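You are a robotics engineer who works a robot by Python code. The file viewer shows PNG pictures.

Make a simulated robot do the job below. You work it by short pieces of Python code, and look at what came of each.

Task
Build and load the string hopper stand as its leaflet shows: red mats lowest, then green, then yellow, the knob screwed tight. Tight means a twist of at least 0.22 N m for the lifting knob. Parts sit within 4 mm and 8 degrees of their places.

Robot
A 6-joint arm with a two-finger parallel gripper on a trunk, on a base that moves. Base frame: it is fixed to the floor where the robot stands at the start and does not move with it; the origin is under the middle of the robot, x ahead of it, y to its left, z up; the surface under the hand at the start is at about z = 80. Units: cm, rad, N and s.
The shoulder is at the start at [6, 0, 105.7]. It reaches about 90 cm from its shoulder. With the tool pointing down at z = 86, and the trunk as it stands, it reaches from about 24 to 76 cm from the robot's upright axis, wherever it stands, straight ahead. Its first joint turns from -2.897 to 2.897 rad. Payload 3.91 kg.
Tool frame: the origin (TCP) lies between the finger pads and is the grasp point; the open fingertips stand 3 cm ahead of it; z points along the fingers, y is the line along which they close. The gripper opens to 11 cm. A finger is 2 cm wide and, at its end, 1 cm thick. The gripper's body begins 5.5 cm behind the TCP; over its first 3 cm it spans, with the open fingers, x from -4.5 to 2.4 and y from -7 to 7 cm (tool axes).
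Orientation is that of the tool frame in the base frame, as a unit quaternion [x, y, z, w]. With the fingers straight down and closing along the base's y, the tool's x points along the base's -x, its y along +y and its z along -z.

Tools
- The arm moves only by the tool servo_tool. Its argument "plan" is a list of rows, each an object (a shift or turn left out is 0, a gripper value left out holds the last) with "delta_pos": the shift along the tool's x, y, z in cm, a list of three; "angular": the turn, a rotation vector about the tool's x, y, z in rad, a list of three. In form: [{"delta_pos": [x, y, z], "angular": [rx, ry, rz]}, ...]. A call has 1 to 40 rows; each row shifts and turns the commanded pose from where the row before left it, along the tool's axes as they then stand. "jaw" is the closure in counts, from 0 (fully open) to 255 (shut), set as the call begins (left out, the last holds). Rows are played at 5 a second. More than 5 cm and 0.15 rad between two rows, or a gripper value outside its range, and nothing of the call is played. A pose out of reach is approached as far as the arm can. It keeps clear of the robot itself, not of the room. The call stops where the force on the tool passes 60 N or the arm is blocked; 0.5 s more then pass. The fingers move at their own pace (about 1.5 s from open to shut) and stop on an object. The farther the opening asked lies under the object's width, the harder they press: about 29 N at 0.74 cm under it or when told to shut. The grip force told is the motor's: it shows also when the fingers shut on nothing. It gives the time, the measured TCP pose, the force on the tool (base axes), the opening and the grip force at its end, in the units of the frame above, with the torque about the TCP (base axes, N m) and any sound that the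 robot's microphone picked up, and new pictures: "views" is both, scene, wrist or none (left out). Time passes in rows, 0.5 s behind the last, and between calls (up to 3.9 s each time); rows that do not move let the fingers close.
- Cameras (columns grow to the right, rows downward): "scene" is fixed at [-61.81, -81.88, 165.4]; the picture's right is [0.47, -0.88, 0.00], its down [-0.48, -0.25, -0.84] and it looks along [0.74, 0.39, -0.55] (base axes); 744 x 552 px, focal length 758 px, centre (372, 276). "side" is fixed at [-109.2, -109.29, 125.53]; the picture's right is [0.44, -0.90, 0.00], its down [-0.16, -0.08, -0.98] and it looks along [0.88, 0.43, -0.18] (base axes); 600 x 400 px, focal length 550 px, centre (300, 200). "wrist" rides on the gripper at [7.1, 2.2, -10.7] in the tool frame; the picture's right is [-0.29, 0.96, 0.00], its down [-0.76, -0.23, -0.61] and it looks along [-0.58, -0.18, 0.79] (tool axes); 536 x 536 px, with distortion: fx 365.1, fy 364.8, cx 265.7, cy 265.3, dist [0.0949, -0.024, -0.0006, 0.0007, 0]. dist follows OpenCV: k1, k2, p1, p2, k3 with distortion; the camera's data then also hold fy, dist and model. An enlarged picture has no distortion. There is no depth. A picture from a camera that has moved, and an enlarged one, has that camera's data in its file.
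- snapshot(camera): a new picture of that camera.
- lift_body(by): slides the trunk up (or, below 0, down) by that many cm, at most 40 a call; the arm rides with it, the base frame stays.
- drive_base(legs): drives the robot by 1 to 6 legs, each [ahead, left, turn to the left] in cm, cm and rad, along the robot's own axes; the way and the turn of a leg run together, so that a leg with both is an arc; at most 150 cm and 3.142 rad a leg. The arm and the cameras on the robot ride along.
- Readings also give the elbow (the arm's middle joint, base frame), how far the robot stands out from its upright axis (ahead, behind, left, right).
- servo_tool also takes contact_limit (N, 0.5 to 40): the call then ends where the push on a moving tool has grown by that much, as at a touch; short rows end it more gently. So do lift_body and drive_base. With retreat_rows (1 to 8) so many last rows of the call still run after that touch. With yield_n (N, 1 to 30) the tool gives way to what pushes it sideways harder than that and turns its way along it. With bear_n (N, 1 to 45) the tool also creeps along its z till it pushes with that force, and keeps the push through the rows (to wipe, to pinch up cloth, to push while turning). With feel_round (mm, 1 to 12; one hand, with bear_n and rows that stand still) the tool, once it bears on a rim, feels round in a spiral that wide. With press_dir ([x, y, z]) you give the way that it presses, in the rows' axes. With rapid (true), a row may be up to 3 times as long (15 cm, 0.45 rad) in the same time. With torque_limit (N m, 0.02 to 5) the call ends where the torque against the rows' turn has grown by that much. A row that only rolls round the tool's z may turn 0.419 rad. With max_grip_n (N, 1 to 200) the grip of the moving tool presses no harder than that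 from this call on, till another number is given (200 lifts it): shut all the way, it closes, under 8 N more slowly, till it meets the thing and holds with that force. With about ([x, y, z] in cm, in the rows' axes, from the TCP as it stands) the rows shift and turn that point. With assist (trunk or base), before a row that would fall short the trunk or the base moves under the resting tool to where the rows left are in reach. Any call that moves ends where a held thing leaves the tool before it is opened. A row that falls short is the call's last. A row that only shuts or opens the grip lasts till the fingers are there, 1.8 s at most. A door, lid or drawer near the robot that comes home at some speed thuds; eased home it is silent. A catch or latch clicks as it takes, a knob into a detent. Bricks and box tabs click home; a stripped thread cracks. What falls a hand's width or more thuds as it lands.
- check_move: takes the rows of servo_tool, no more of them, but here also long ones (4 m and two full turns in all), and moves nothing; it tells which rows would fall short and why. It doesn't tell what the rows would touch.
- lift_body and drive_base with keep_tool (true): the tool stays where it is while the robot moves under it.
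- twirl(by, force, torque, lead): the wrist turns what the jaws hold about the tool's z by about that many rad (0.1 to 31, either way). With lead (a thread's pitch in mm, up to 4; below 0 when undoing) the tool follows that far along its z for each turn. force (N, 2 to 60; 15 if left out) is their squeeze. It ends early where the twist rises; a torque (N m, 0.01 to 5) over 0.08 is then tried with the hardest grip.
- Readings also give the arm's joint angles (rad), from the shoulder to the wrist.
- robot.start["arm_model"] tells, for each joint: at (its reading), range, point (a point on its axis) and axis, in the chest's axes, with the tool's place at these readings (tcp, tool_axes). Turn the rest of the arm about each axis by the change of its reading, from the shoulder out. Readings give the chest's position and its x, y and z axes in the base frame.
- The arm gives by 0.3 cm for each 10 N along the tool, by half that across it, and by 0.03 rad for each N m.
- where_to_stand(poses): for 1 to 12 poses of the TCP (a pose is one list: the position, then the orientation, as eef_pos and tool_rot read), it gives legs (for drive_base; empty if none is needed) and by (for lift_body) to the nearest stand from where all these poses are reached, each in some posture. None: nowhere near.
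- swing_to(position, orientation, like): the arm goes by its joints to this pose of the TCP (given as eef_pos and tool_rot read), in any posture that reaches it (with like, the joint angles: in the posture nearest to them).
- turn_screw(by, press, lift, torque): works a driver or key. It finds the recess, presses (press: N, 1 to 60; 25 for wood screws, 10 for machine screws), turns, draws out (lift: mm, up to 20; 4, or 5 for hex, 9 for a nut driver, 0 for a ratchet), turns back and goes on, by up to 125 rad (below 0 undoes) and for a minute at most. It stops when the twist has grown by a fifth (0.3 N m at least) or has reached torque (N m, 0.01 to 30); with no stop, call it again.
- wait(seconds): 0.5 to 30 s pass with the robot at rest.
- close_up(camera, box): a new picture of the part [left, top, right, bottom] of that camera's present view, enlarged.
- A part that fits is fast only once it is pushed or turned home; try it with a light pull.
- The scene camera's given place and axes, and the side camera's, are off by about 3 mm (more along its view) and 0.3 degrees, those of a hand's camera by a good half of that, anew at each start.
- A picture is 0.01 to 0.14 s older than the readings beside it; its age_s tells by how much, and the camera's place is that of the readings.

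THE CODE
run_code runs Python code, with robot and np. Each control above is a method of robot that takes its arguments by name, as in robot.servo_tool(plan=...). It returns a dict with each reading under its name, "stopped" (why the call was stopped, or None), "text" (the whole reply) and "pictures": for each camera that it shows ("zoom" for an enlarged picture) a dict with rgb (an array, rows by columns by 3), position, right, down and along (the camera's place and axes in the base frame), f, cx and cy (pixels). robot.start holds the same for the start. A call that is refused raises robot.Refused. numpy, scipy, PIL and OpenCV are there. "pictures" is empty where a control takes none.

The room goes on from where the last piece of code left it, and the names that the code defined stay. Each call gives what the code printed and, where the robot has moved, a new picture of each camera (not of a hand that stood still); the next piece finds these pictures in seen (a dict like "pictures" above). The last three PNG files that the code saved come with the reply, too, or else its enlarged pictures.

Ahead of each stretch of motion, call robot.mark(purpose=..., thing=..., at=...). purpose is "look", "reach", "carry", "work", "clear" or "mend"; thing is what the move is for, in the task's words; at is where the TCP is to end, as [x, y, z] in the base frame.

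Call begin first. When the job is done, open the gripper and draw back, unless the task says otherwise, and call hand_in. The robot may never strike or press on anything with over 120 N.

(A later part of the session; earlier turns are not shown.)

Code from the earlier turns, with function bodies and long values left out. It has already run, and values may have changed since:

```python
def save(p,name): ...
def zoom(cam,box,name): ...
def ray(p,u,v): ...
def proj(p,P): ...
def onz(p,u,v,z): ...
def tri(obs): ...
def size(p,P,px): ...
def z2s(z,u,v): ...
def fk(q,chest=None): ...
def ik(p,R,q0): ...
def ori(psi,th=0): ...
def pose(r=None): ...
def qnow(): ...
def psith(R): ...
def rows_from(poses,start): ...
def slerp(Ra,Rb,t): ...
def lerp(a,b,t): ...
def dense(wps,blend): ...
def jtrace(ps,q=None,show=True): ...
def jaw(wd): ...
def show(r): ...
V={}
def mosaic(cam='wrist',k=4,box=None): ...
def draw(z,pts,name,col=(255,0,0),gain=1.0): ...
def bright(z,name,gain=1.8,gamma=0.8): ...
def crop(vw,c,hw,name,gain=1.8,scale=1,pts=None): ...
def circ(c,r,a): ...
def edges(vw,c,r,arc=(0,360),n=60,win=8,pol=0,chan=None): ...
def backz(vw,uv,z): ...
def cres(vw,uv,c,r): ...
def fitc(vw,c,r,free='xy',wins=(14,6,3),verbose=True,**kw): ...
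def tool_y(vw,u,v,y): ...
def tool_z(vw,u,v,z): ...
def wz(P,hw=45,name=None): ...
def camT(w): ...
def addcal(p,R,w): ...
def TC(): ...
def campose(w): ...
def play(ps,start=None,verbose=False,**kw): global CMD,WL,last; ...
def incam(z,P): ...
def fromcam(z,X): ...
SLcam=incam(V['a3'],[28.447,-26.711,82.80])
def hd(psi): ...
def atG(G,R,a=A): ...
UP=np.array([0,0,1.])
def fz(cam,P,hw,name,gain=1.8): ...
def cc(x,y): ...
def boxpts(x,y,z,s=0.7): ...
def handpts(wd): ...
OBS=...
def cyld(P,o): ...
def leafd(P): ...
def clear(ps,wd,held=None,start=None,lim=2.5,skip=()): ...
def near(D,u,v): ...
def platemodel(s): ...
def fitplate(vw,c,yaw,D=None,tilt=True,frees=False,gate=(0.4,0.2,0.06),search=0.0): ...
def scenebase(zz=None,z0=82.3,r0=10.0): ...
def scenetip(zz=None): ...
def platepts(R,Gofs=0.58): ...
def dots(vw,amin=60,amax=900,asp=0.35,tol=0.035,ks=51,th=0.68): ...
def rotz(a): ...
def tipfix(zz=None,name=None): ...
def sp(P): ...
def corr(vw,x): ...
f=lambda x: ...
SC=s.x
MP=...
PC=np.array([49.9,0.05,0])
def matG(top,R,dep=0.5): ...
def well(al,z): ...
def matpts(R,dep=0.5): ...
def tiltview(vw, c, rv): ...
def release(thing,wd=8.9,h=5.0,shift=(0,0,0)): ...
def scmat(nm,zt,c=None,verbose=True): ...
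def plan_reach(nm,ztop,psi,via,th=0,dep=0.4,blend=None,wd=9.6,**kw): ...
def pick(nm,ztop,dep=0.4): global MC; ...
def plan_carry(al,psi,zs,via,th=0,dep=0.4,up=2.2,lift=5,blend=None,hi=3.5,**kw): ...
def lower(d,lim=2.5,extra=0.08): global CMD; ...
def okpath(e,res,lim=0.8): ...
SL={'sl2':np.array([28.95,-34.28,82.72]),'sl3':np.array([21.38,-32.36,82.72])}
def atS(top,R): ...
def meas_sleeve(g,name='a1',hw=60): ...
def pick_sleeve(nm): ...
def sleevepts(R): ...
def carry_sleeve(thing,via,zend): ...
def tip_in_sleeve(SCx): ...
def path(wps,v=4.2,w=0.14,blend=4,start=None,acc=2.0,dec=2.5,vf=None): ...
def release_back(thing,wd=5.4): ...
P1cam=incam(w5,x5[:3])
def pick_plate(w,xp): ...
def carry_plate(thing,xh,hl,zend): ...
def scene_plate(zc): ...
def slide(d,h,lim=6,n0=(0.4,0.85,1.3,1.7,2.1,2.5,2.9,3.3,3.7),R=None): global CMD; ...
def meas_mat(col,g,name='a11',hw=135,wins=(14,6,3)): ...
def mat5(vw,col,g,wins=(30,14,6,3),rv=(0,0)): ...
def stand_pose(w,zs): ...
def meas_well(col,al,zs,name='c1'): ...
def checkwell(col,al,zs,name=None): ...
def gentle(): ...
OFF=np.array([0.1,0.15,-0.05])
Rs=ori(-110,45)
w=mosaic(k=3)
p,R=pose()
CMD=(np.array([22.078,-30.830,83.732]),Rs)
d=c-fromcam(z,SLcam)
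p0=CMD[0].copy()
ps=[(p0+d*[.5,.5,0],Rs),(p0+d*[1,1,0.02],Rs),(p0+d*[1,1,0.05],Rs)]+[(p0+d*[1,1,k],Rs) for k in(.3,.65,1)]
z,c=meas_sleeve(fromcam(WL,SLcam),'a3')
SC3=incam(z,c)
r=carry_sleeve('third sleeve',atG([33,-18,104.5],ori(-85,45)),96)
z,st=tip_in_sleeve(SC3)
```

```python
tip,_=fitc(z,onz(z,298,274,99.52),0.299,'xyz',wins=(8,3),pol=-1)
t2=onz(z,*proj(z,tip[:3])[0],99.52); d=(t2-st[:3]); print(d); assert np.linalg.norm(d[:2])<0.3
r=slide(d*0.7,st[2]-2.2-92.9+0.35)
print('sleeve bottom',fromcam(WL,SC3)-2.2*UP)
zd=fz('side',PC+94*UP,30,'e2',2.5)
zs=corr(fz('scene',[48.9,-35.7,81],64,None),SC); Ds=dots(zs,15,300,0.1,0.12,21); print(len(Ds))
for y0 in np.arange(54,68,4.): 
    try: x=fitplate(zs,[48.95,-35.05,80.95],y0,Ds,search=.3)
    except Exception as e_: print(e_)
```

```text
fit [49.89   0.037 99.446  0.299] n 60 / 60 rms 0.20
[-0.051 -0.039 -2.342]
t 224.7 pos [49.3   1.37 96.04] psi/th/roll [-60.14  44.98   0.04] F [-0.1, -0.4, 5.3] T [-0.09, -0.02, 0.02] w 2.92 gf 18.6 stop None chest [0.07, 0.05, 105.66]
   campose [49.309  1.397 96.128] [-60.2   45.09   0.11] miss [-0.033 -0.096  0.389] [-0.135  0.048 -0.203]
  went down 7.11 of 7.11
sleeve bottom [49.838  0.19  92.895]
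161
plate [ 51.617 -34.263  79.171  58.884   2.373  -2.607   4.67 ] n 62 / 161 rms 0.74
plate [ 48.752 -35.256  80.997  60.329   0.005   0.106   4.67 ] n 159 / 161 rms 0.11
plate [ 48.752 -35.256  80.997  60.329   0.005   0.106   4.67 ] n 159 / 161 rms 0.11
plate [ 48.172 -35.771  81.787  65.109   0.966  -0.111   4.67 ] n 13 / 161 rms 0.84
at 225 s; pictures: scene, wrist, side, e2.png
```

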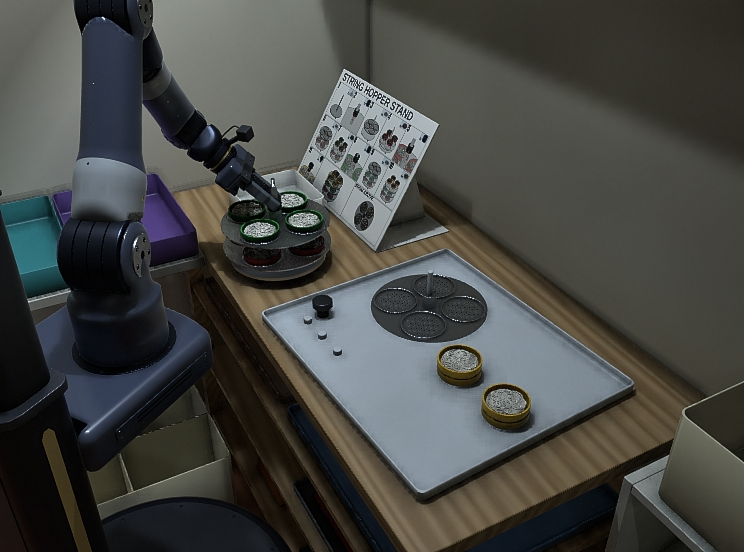

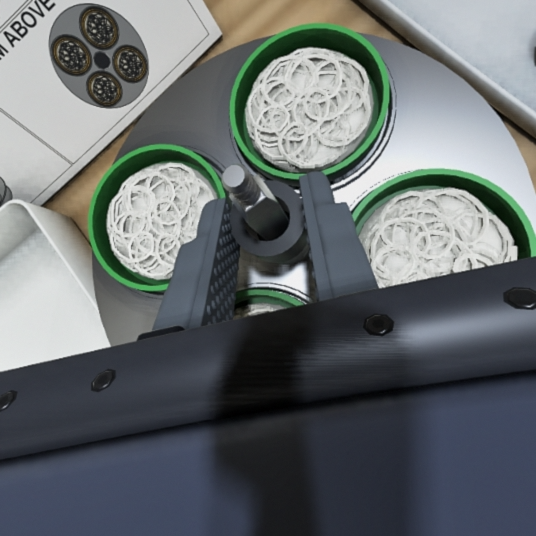

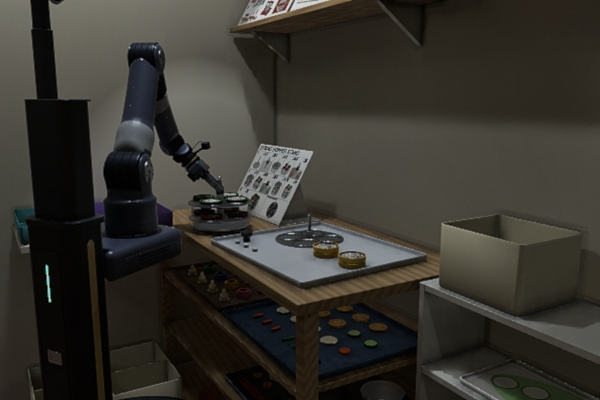

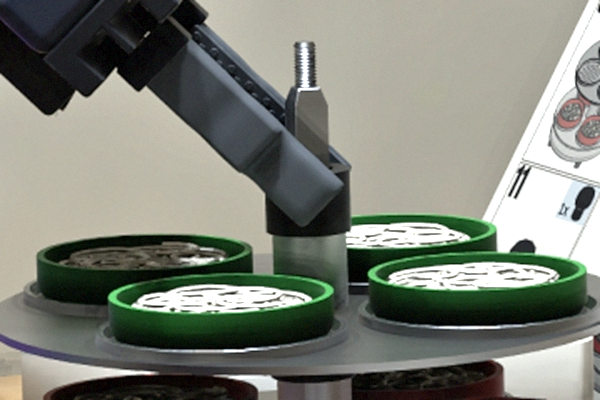

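```python
r=release_back('third sleeve')
OBS['sthub']=[49.9,0.05,1.5,95.15]
HUB=np.array([48.95,-35.08,83.62]); Rh=ori(-75,45)
wps=[atG([45.5,-2,104],ori(-63,45)),atG([47.5,-24,101],ori(-72,45)),atS(HUB+OFF+7.5*UP,Rh)]
ps=path(wps,start=CMD,blend=[5,10],dec=3); Q,e=jtrace(ps); res=clear(ps,5.4); okpath(e,res,1.2); clear([atS(HUB,Rh)],5.4,start=ps[-1]); jtrace([atS(HUB,Rh)],Q[-1])
t=robot.check_move(plan=rows_from(ps+[atS(HUB,Rh)],CMD))['text']; print(t); assert 'every row' in t
robot.mark(purpose='reach',thing='third plate',at=atS(HUB,Rh)[0].tolist())
r=play(ps)
w=mosaic(k=3); V['w9']=w; xp=fitplate(w,HUB-2.65*UP,60.3,search=.3); z=wz(HUB,60,'a7')
```

```text
t 227.8 pos [ 47.48   4.32 101.32] psi/th/roll [-60.08  45.05   0.17] F [-0.3, -1.0, 0.6] T [-0.03, 0.0, -0.06] w 5.42 gf 0.0 stop None chest [0.07, 0.06, 105.64]
   campose [ 47.495   4.288 101.248] [-60.2   45.12   0.15] miss [-0.097 -0.236  0.01 ] [-0.176  0.067 -0.205]
rows 13 maxerr 0.00 max dq [0.117 0.091 0.044 0.076 0.068 0.056] 
  min [-0.457  0.315  1.632 -1.348  0.573 -1.314] max [ 0.464  0.781  1.878 -0.924  1.083 -1.082] end [ 0.464  0.781  1.632 -1.348  0.573 -1.162]
  clearance: finger-post 1.5@1.8, finger-peg 1.9@13.0
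  clearance: finger-plates 0.4@1.0, finger-hub 1.2@0.8, finger-table 1.3@1.0, finger-peg 1.9@0.2
rows 1 maxerr 0.00 max dq [0.004 0.177 0.017 0.257 0.018 0.299] 
  min [ 0.464  0.781  1.616 -1.604  0.556 -1.162] max [ 0.468  0.958  1.632 -1.348  0.573 -0.863] end [ 0.468  0.958  1.616 -1.604  0.556 -0.863]
every row is in reach
t 231.4 pos [ 48.78 -33.67  92.12] psi/th/roll [-74.91  45.29   0.13] F [0.4, -0.5, 0.0] T [0.03, 0.02, 0.02] w 5.42 gf 0.1 stop None chest [0.14, -0.01, 105.64]
   campose [ 48.827 -33.75   92.225] [-74.94  45.27   0.13] miss [ 0.011 -0.206  0.171] [-0.295  0.053  0.06 ]
plate [ 48.938 -35.199  80.957  60.23   -0.073  -0.058   4.67 ] n 81 / 81 rms 0.23
at 231 s; pictures: scene, wrist, side, a7.png
```

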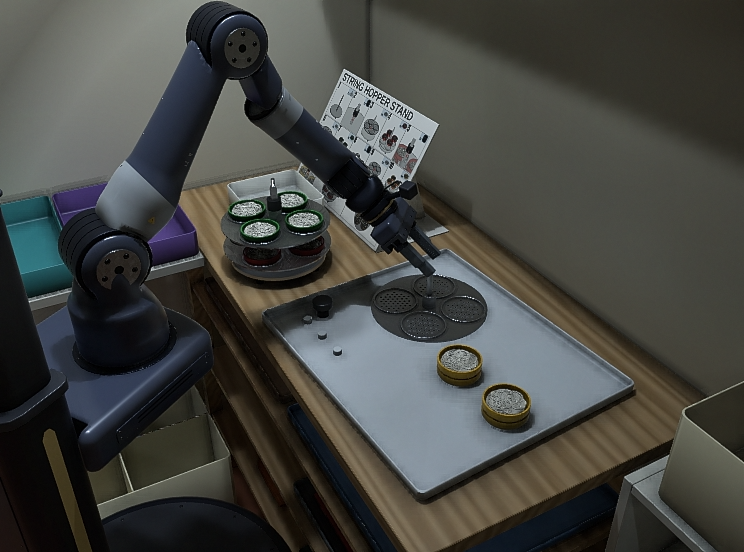

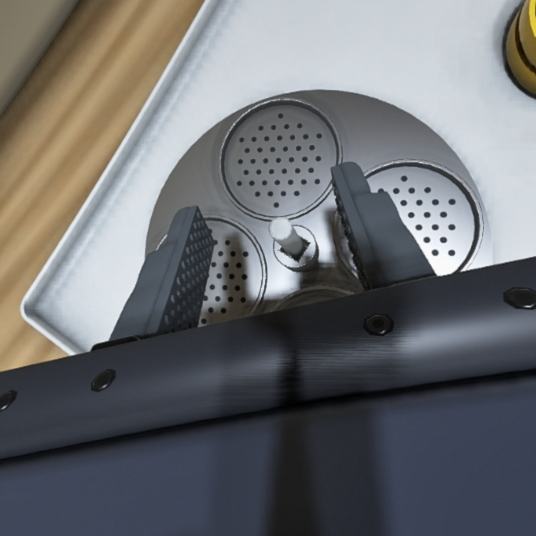

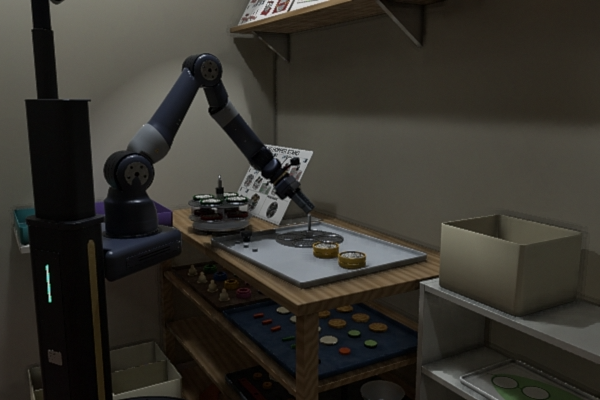

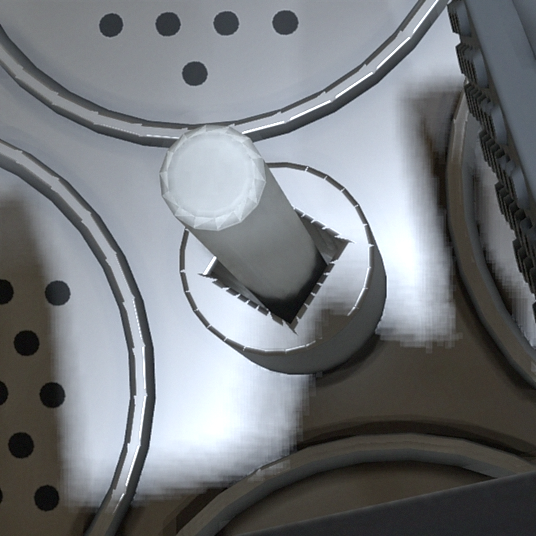

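```python
lat=pick_plate(w,xp)
if abs(lat)<0.13:
    r=play([CMD],jaw=255,max_grip_n=200)
    w=mosaic(k=3,box=[60,0,536,330]); xh=fitplate(w,xp[:3],xp[3],search=.15); P3cam=incam(w,xh[:3]); print(xh[:3]-fromcam(w,P1cam))
z=wz(fromcam(WL,SLcam),90,'a8')
```

```text
d [-0.113 -0.072 -7.611]
t 232.9 pos [ 48.69 -33.82  84.55] psi/th/roll [-75.1   45.36   0.15] F [-0.5, 0.6, 0.4] T [-0.01, 0.0, -0.01] w 5.42 gf 0.1 stop None chest [0.15, -0.02, 105.65]
   campose [ 48.644 -33.77   84.534] [-74.92  45.15   0.25] miss [-0.059 -0.154  0.092] [-0.208  0.207  0.079]
plate [ 48.842 -35.191  80.967  60.274   0.056   0.092   4.67 ] n 94 / 94 rms 0.15
  off [-0.024 -0.046  0.092] lateral 0.034503678037262654
t 233.9 pos [ 48.71 -33.86  84.51] psi/th/roll [-75.    44.95  -0.13] F [0.0, -0.8, 0.0] T [0.15, 0.06, -0.02] w 2.57 gf 29.2 stop None chest [0.15, -0.03, 105.64]
   campose [ 48.647 -33.739  84.423] [-74.96  44.99  -0.13] miss [-0.056 -0.123 -0.02 ] [ 0.04  -0.129  0.035]
   >> mean force: [-0.04, -0.02, -0.21]
plate [ 48.857 -35.088  80.894  60.254   0.075   0.022   4.67 ] n 117 / 117 rms 0.15
[-0.045  0.134  0.195]
at 234 s; pictures: scene, wrist, side, a8.png
```

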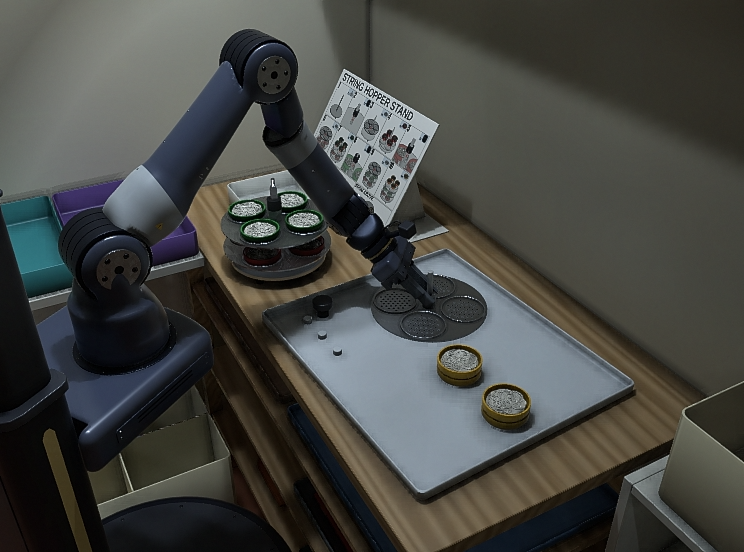

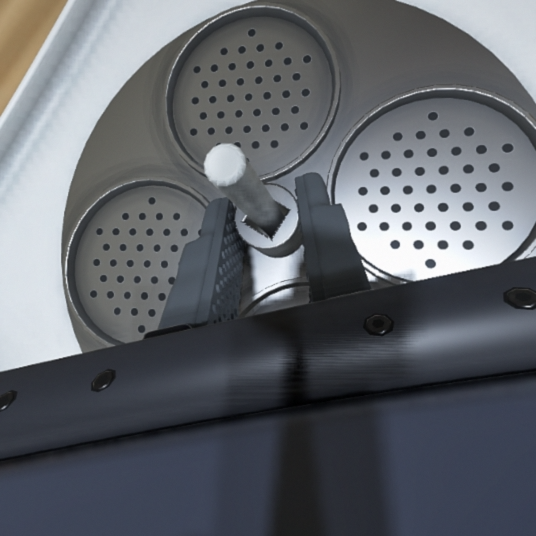

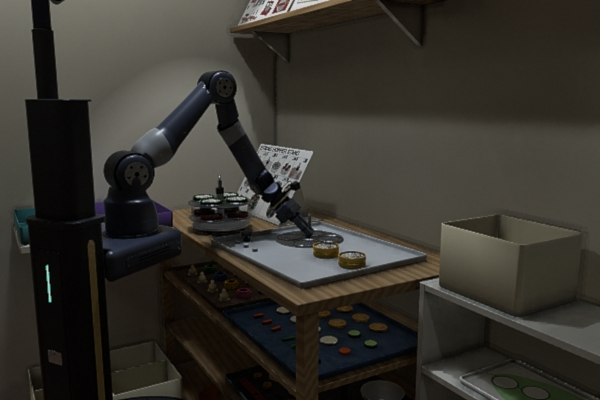

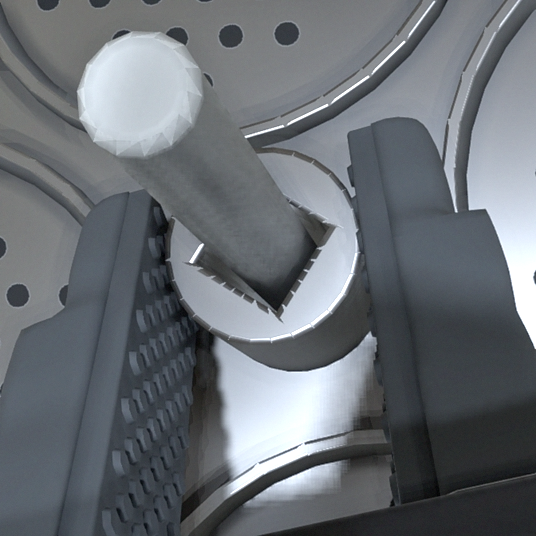

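```python
t_,M_=TC(); off3=t_+M_@P3cam; z0=CMD[0][2]; hl=8.6
Rq=rotz(51.95-xh[3])@CMD[1]; print(psith(Rq))
T=np.array([49.87+0.07,0.06+0.17,100.95])-Rq@off3
wps=[(CMD[0]+(hl+3)*UP,CMD[1]),atG([49.2,-24,103.8],slerp(CMD[1],Rq,0.3)),(T,Rq)]
ps=path(wps,start=CMD,blend=[2.5,7],acc=2,dec=3.5,v=3.8,w=0.12,vf=lambda p:1.1+max(0,p[2]-z0-hl+0.6)*1.2); Q,e=jtrace(ps)
del OBS['plates'],OBS['hub']
res=clear(ps,2.6,held=platepts(CMD[1],0.7),skip=('peg',)); okpath(e,res,1.0); print(np.array([p-CMD[0] for p,R in ps[:14]]))
robot.mark(purpose='carry',thing='third plate',at=(T-5.5*UP).tolist()); r=play(ps)
w=mosaic(k=3,box=[60,0,536,330]); xh2=fitplate(w,fromcam(w,P3cam),141.87,search=.15); print('in hand change',xh2[:3]-fromcam(w,P3cam))
scene_plate(xh2[2]-0.03); zd=fz('side',PC+99*UP,50,'e2',2.5)
```

```text
(np.float64(-83.30379900424866), np.float64(45.0), np.float64(-4.607922284604191e-16))
rows 22 maxerr 0.00 max dq [0.093 0.072 0.04  0.097 0.087 0.106] 
  min [-0.365  0.453  1.506 -1.616  0.553 -1.395] max [ 0.471  0.962  1.674 -0.773  1.379 -0.852] end [-0.365  0.571  1.506 -0.773  1.379 -1.042]
  clearance: held-table 0.2@0.2, held-post 1.1@21.2, finger-table 1.2@0.2, finger-post 2.1@22.0
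[[ 0.     0.     0.267]
 [ 0.     0.     1.067]
 [ 0.     0.     2.133]
 [ 0.     0.     3.2  ]
 [ 0.     0.     4.267]
 [ 0.     0.     5.334]
 [ 0.     0.     6.4  ]
 [ 0.     0.     7.467]
 [ 0.     0.     8.635]
 [ 0.008  0.509 11.434]
 [ 0.047  2.998 14.104]
 [ 0.092  5.828 16.464]
 [ 0.156  8.877 18.521]
 [ 0.257 12.278 19.915]]
t 239.3 pos [ 49.95   1.49 104.68] psi/th/roll [-83.3   44.95   0.14] F [-0.1, -0.1, -3.3] T [0.03, 0.02, -0.03] w 2.57 gf 29.6 stop None chest [0.07, 0.15, 105.81]
   campose [ 49.994   1.417 104.583] [-83.33  44.95   0.1 ] miss [ 0.059 -0.18   0.104] [ 0.042  0.105 -0.024]
plate [ 49.993   0.049 101.053 231.882   0.119   0.242   4.67 ] n 120 / 120 rms 0.15
in hand change [ 0.001 -0.002  0.   ]
plate [ 49.962  -0.639 101.053 231.903  -0.1     0.36    4.67 ] n 159 / 162 rms 0.11
  scene: plate - post [ 0.009 -0.051] free fit [-0.043 -0.089]
at 239 s; pictures: scene, wrist, side, e2.png
```

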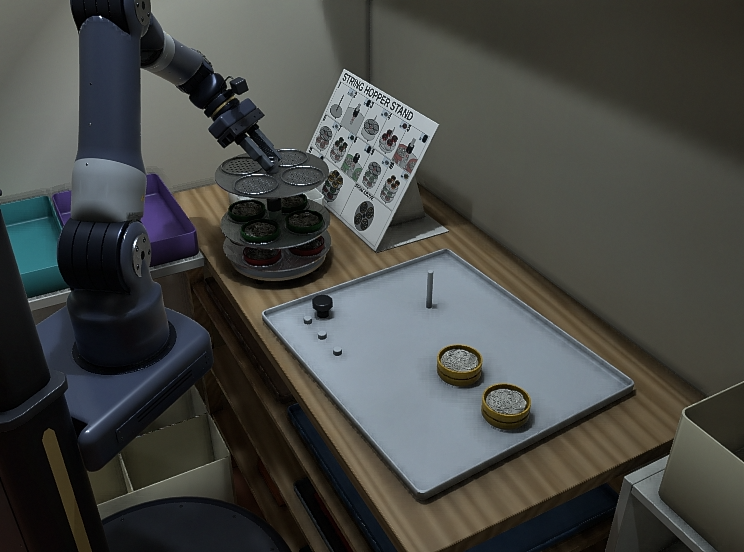

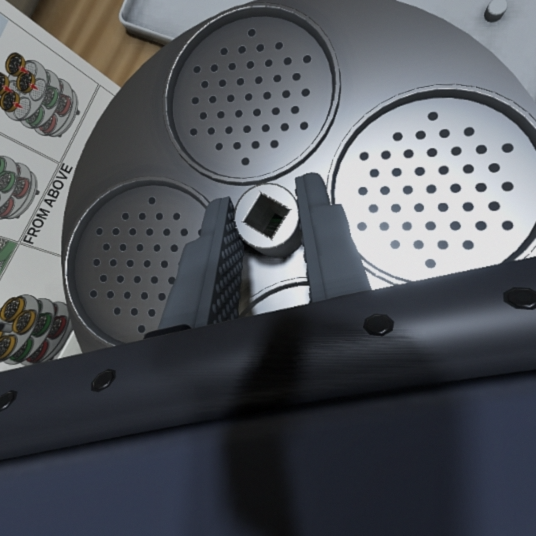

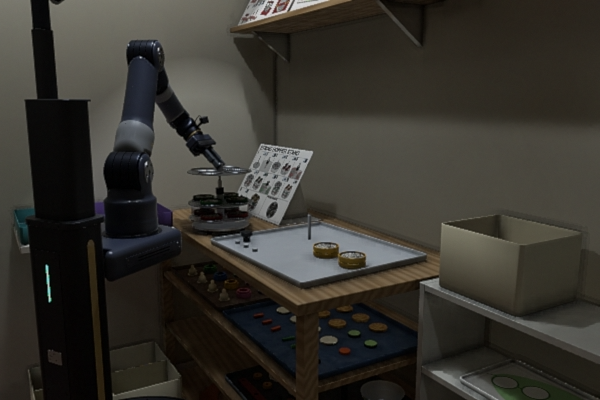

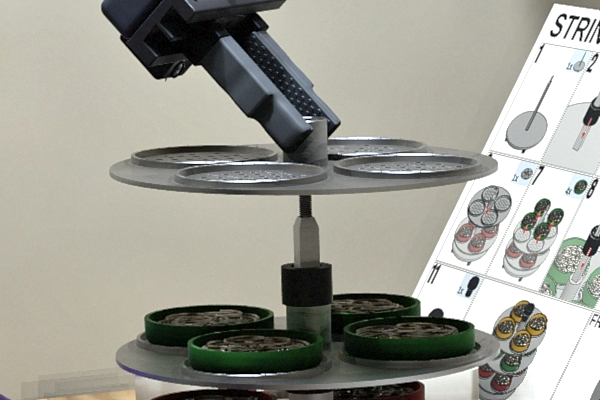

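```python
r=slide(np.array([0.0,0.03,0]),101.05-95.42+0.4,lim=7)
print('plate surface',fromcam(WL,P3cam)); zd=fz('side',PC+95*UP,45,'e2',2.5); z=wz(fromcam(WL,SLcam),60,'a8')
```

```text
t 242.8 pos [49.91  1.52 98.97] psi/th/roll [-83.35  45.06   0.04] F [-0.9, 1.4, -2.0] T [0.03, 0.0, 0.0] w 2.57 gf 28.9 stop stopped in row 14: the force on the tool changed by as much as was asked; the commanded pose now lies on the row's line, as far along as the tool got chest [0.06, 0.17, 105.81]
   campose [49.939  1.407 98.99 ] [-83.29  44.95   0.17] miss [ 0.003 -0.221  0.542] [0.025 0.177 0.012]
   >> stopped in row 14: the force on the tool changed by as much as was asked; the commanded pose now lies on the row's line, as far along as the tool got
   CMD reset
  went down 5.58 of 6.03
plate surface [49.934  0.039 95.461]
at 243 s; pictures: scene, wrist, side, e2.png, a8.png
```

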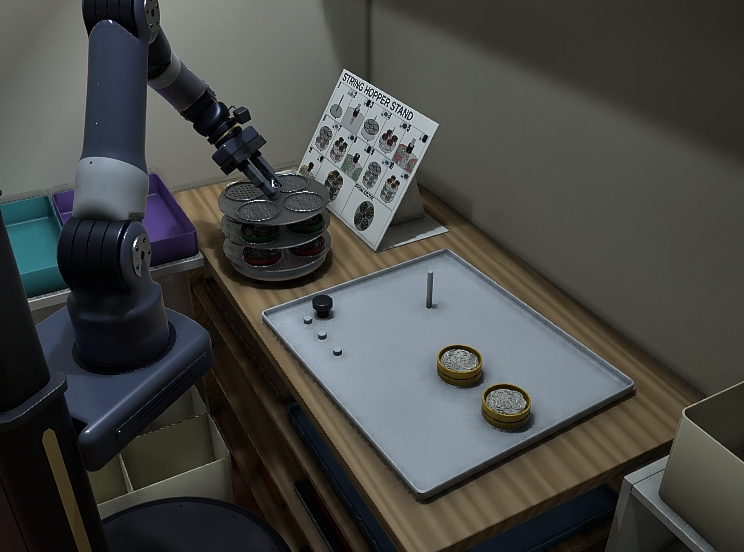

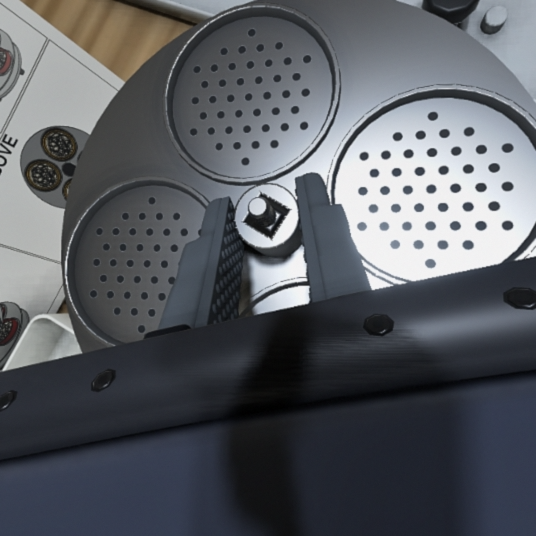

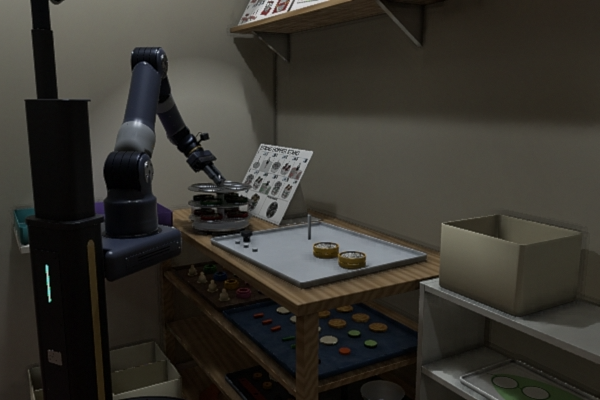

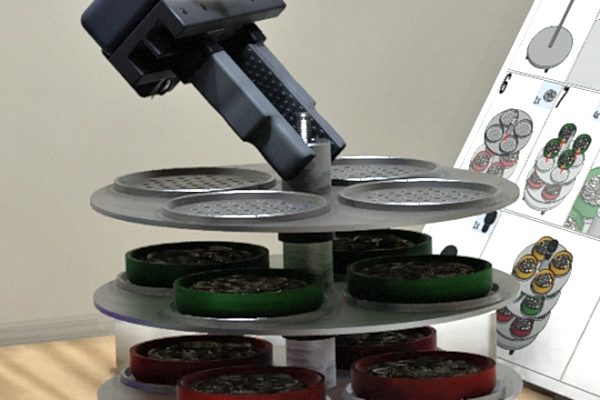

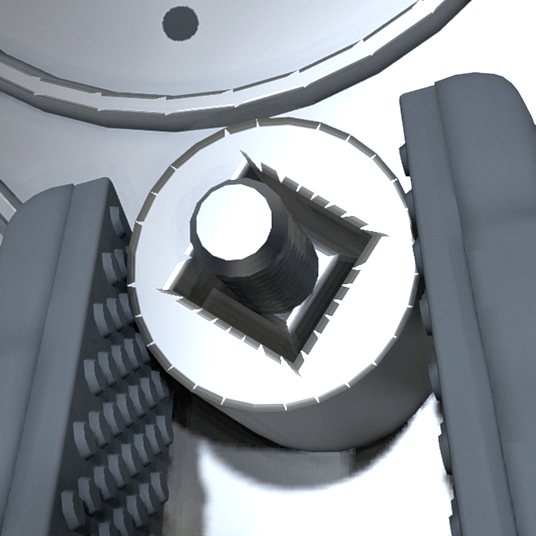

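```python
r=release_back('third plate',5.2)
for k in('m0','m1','m2','m3'): del OBS[k]
OBS['base']=[49.9,0.05,11.2,95.9]; OBS['sthub']=[49.9,0.05,1.32,98.15]; OBS['post'][2]=0.45
w=mosaic(k=3); xp=fitplate(w,PC+95.42*UP,141.95,search=.3); scene_plate(95.4); V['w10']=w
MP['y1']=[33.52,-47.62]; MP['y2']=[27.46,-58.03]
ps,tgt,e,res=plan_reach('y1',83.75,-90,[(45,-6,106.5,-84,38),(39,-28,100,-87,15)],blend=[6,12]); okpath(e,res,1.5)
robot.mark(purpose='reach',thing='first yellow mat',at=tgt.tolist())
r=play(ps,jaw=jaw(9.6)); pick('y1',83.75); OBS['y1'][3]=82.2
ps,tgt,e,res=plan_carry(277,277,95.42,[(41,-29,102,-86)],vf=gentle(),hi=3); okpath(e,res)
robot.mark(purpose='carry',thing='first yellow mat',at=tgt.tolist())
r=play(ps); d=meas_well('y',277,95.42)
```

```text
t 245.1 pos [ 49.41   4.82 104.44] psi/th/roll [-83.41  45.05   0.19] F [0.0, -0.8, -0.8] T [-0.01, 0.0, 0.01] w 5.28 gf 0.0 stop None chest [0.06, 0.17, 105.81]
   campose [ 49.488   4.82  104.412] [-83.31  44.98   0.17] miss [-0.039 -0.284  0.012] [-0.005  0.174 -0.002]
plate [ 49.819   0.052  95.408 231.904   0.083  -0.004   4.67 ] n 126 / 128 rms 0.16
plate [ 49.899  -0.66   95.399 231.861  -0.084   0.085   4.67 ] n 167 / 173 rms 0.10
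  scene: plate - post [-0.108 -0.111] free fit [-0.106 -0.11 ]
rows 17 maxerr 0.00 max dq [0.141 0.092 0.107 0.089 0.092 0.165] 
  min [-0.429  0.316  1.165 -0.745  0.845 -2.616] max [ 1.046  0.931  1.782 -0.     1.426 -1.009] end [ 1.046  0.931  1.165 -0.     1.045 -2.616]
  clearance: 
t 249.6 pos [ 33.46 -47.49  90.05] psi/th/roll [-89.84  -0.16   0.16] F [-0.8, -0.1, 0.4] T [-0.01, -0.03, 0.03] w 9.62 gf 0.1 stop None chest [0.04, -0.18, 105.72]
   campose [ 33.607 -47.514  89.976] [-89.86  -0.18   0.18] miss [-0.013 -0.044 -0.024] [0.183 0.176 0.143]
fit [ 33.544 -47.67   83.755   3.8  ] n 120 / 120 rms 0.24
  mat [ 33.542 -47.683  83.77 ] n 120 60 rms 0.16
  d [ 0.053 -0.177 -4.106]
t 250.8 pos [ 33.6  -47.76  85.93] psi/th/roll [-89.84  -0.16   0.16] F [-0.2, -0.6, -0.1] T [-0.03, -0.01, -0.04] w 9.62 gf 0.1 stop None chest [0.05, -0.19, 105.72]
   campose [ 33.654 -47.757  85.718] [-89.87  -0.17   0.14] miss [-0.019 -0.11  -0.176] [0.172 0.143 0.131]
t 251.8 pos [ 33.6  -47.77  85.98] psi/th/roll [-89.84  -0.41   0.24] F [-0.2, -0.1, 2.7] T [0.0, 0.03, -0.02] w 7.4 gf 22.1 stop None chest [0.04, -0.18, 105.72]
   campose [ 33.653 -47.759  85.77 ] [-89.86  -0.27   0.2 ] miss [-0.02  -0.112 -0.124] [0.271 0.197 0.135]
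   >> mean force: [0.0, -0.36, 0.52]
fit [ 33.503 -47.757  83.608   3.8  ] n 114 / 120 rms 0.31
  mat [ 33.503 -47.763  83.614] n 114 60 rms 0.20
  in tool [0.015 0.143 2.157]
rows 17 maxerr 0.00 max dq [0.091 0.081 0.069 0.002 0.054 0.082] 
  min [ 0.135  0.468  1.164 -0.002  0.97  -2.62 ] max [ 1.047  1.002  1.505 -0.     1.2   -1.828] end [ 0.135  0.535  1.471 -0.001  1.136 -1.828]
  clearance: held-y1 0.1@0.2, finger-y1 0.8@0.2, held-sthub 1.3@17.0, held-base 1.6@17.0, held-table 1.8@0.2, held-post 2.2@16.2, finger-base 2.3@17.0, finger-table 2.5@0.2
t 256.3 pos [ 50.86  -6.76 101.3 ] psi/th/roll [-83.35  -0.25   0.07] F [0.1, 0.8, 0.1] T [-0.01, 0.02, 0.0] w 7.4 gf 22.9 stop None chest [0.09, 0.01, 105.67]
   campose [ 50.718  -6.543 101.181] [-83.24  -0.15   0.08] miss [-0.087 -0.188 -0.039] [ 0.142  0.102 -0.244]
  mat5 [50.576 -6.564 99.015] tilt deg [0.148 0.032] in tool [0.011 0.14  2.166] n 96 66 med 0.24
fit [49.802  0.11  95.351 11.192] n 158 / 200 rms 0.49
plate [ 49.809   0.115  95.376 231.978   0.      0.      4.67 ] n 31 / 36 rms 0.67
  well - mat [ 0.036  0.123 -3.646] slid [ 0.003  0.001 -0.008]
at 256 s; pictures: scene, wrist, side, a11.png, a12.png, c1.png
```

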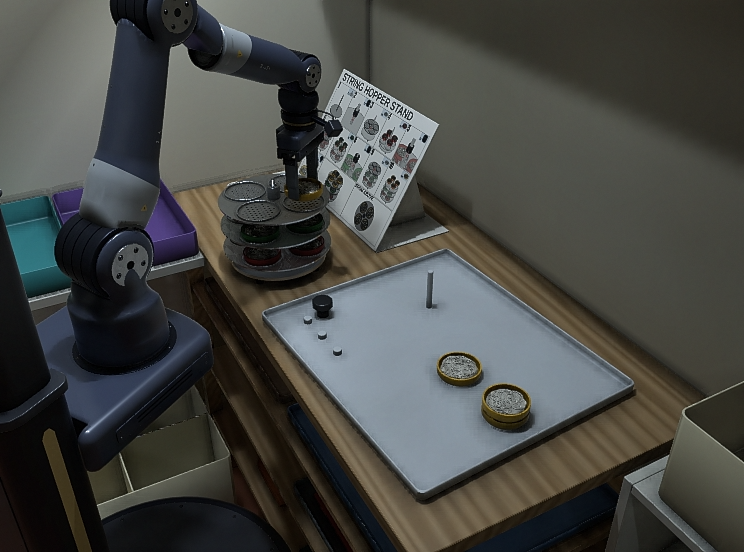

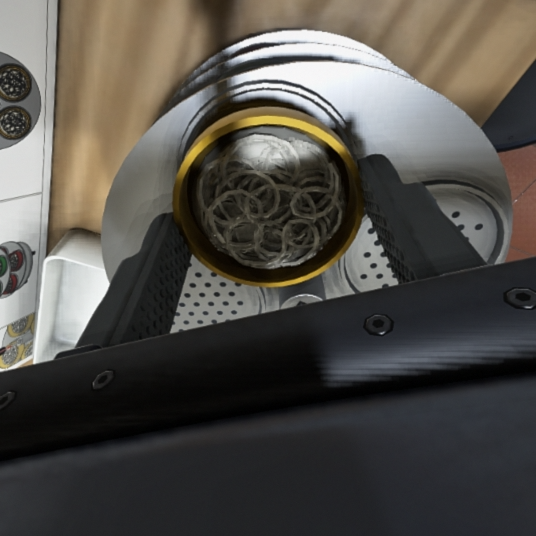

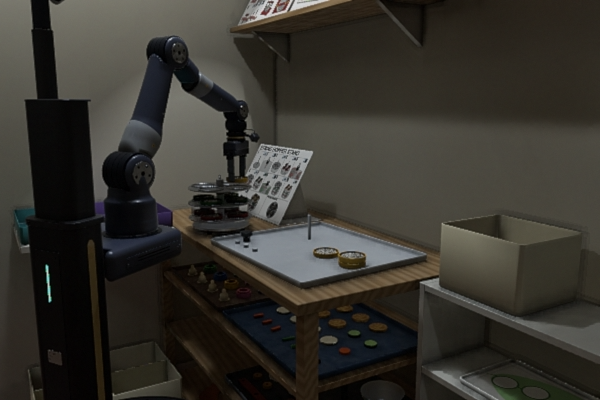

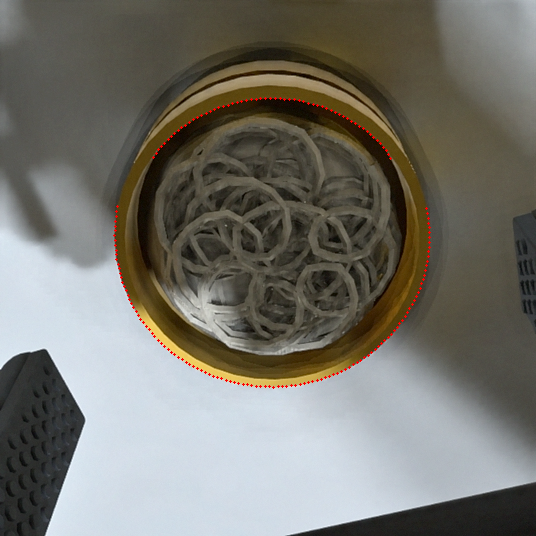

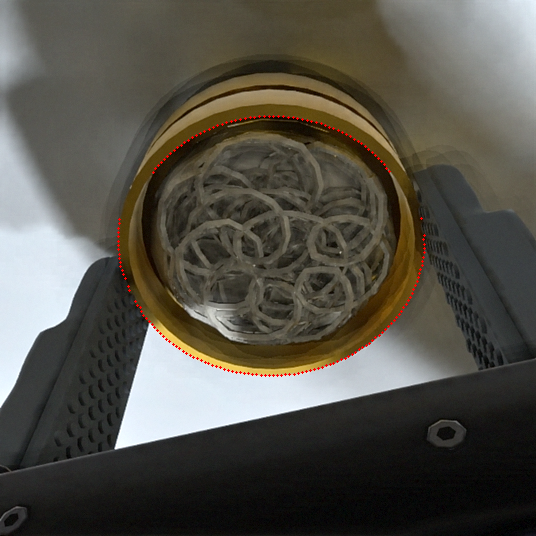

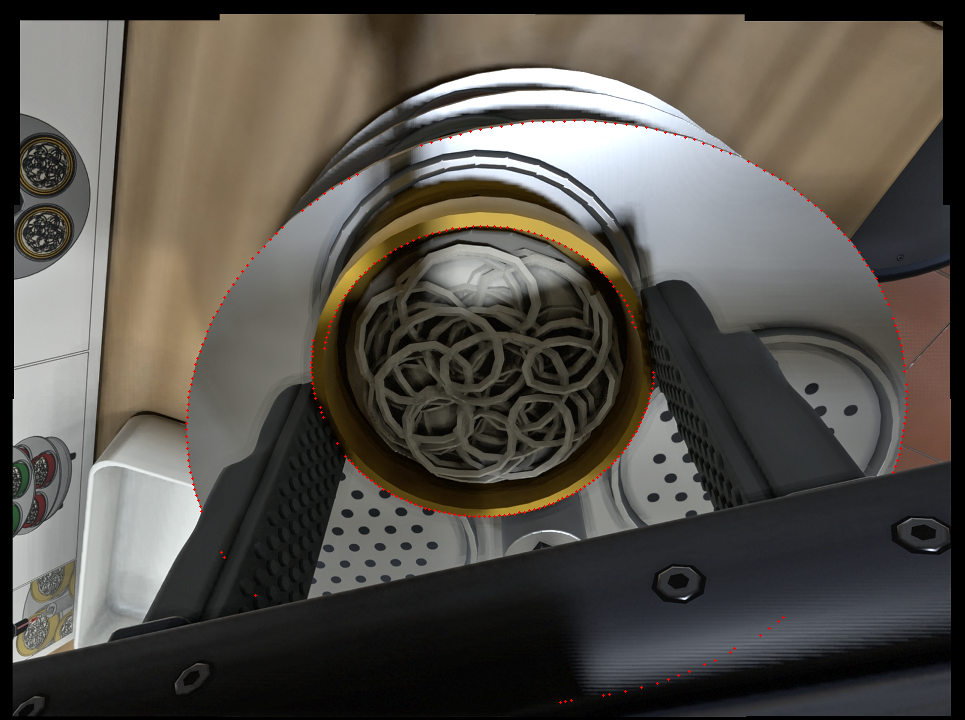

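```python
r=lower(d,extra=0.05); r=release('first yellow mat',h=4.5,shift=0.8*hd(260)); checkwell('y',277,95.42,'c2')
OBS['m1']=[*well(277,0)[:2],3.8,97.0]
ps,tgt,e,res=plan_reach('y1',82.15,-90,[(43,-24,102,-86)]); okpath(e,res,1.5)
robot.mark(purpose='reach',thing='second yellow mat',at=tgt.tolist())
r=play(ps,jaw=jaw(9.6)); pick('y1',82.15); del OBS['y1']
ps,tgt,e,res=plan_carry(97,277,95.42,[(40,-28,102,-87),(47,-3,107,-83)],vf=gentle(),hi=4.2,blend=[2.5,12,6,3]); okpath(e,res,1.2)
robot.mark(purpose='carry',thing='second yellow mat',at=tgt.tolist())
r=play(ps); d=meas_well('y',97,95.42)
```

```text
t 257.7 pos [50.79 -6.51 99.15] psi/th/roll [-83.35  -0.25   0.07] F [0.1, 0.5, -0.6] T [-0.04, -0.04, 0.0] w 7.4 gf 22.4 stop None chest [0.09, 0.01, 105.67]
   campose [50.835 -6.442 99.18 ] [-83.2   -0.16   0.12] miss [-0.005 -0.21   0.105] [ 0.142  0.134 -0.197]
  went down 2.15 of 2.15
t 259.6 pos [ 50.64  -7.26 103.59] psi/th/roll [-82.71  -0.1    0.24] F [-0.1, 0.1, -0.1] T [0.04, 0.0, 0.01] w 8.94 gf 0.3 stop None chest [0.08, 0.01, 105.67]
   campose [ 50.588  -7.201 103.6  ] [-82.83  -0.19   0.23] miss [-0.114 -0.182  0.025] [0.16  0.247 0.168]
fit [49.845  0.055 95.372 11.192] n 143 / 179 rms 0.54
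plate [ 49.846   0.061  95.407 231.776   0.      0.      4.67 ] n 62 / 66 rms 0.34
  mat5 [50.625 -6.463 96.929] tilt deg [0.209 0.152] in tool [-0.706 -0.156  6.673] n 110 70 med 0.24
  SEAT mat - well [-0.025  0.033  1.53 ]
rows 14 maxerr 0.00 max dq [0.095 0.073 0.069 0.004 0.028 0.084] 
  min [ 0.164  0.476  1.177 -0.001  1.004 -2.615] max [ 1.044  0.952  1.516  0.003  1.206 -1.862] end [ 1.044  0.952  1.177 -0.     1.013 -2.615]
  clearance: 
t 263.5 pos [ 33.59 -47.62  88.51] psi/th/roll [-90.16  -0.24  -0.08] F [0.4, 0.5, -0.1] T [0.01, 0.0, -0.04] w 9.62 gf 0.1 stop None chest [0.02, -0.05, 105.59]
   campose [ 33.387 -47.597  88.585] [-90.17  -0.26   0.01] miss [-0.233 -0.127  0.185] [ 0.257  0.013 -0.167]
fit [ 33.286 -47.684  82.334   3.8  ] n 120 / 120 rms 0.21
  mat [ 33.287 -47.686  82.335] n 120 60 rms 0.12
  d [ 0.01  -0.101 -4.15 ]
t 264.8 pos [ 33.52 -47.7   84.29] psi/th/roll [-90.16  -0.24  -0.08] F [0.0, 0.0, 0.6] T [-0.01, 0.02, -0.02] w 9.62 gf 0.0 stop None chest [0.03, -0.05, 105.59]
   campose [ 33.533 -47.645  84.214] [-90.17  -0.32   0.04] miss [-0.098 -0.074 -0.036] [ 0.324  0.041 -0.173]
t 266.0 pos [ 33.54 -47.72  84.31] psi/th/roll [-90.16  -0.16  -0.16] F [0.4, 0.3, -0.5] T [0.02, 0.03, 0.0] w 7.44 gf 22.5 stop None chest [0.03, -0.06, 105.58]
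   campose [ 33.627 -47.665  84.317] [-90.14  -0.16  -0.06] miss [-0.004 -0.094  0.067] [ 0.161 -0.065 -0.135]
   >> mean force: [-0.01, 0.07, -0.07]
fit [ 33.492 -47.721  82.26    3.8  ] n 114 / 120 rms 0.33
  mat [ 33.494 -47.712  82.253] n 114 60 rms 0.17
  in tool [0.053 0.134 2.064]
rows 20 maxerr 0.00 max dq [0.1   0.088 0.077 0.003 0.056 0.093] 
  min [-0.158  0.354  1.171 -0.001  0.942 -2.618] max [ 1.049  1.028  1.585  0.003  1.246 -1.534] end [-0.158  0.498  1.522 -0.001  1.122 -1.534]
  clearance: held-table 0.1@0.2, finger-table 0.8@0.2, held-base 1.6@20.0, held-sthub 1.6@20.0, held-post 2.2@17.5, finger-base 2.3@20.0
t 271.0 pos [ 49.13   6.53 101.47] psi/th/roll [-83.11  -0.09   0.08] F [-0.3, 0.5, -1.0] T [0.0, 0.0, -0.01] w 7.43 gf 22.5 stop None chest [0.07, 0.07, 105.76]
   campose [ 49.033   6.519 101.361] [-83.08  -0.16   0.11] miss [-0.162 -0.236  0.141] [ 0.141  0.128 -0.078]
  mat5 [48.904  6.448 99.302] tilt deg [-0.128  0.457] in tool [0.061 0.133 2.06 ] n 104 65 med 0.41
fit [49.742 -0.018 95.356 11.192] n 82 / 101 rms 0.41
plate [ 49.757  -0.05   95.39  231.918   0.      0.      4.67 ] n 39 / 42 rms 0.22
  well - mat [ 0.045  0.065 -3.92 ] slid [ 0.003 -0.007  0.006]
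at 271 s; pictures: scene, wrist, side, a11.png, a12.png, c1.png
```

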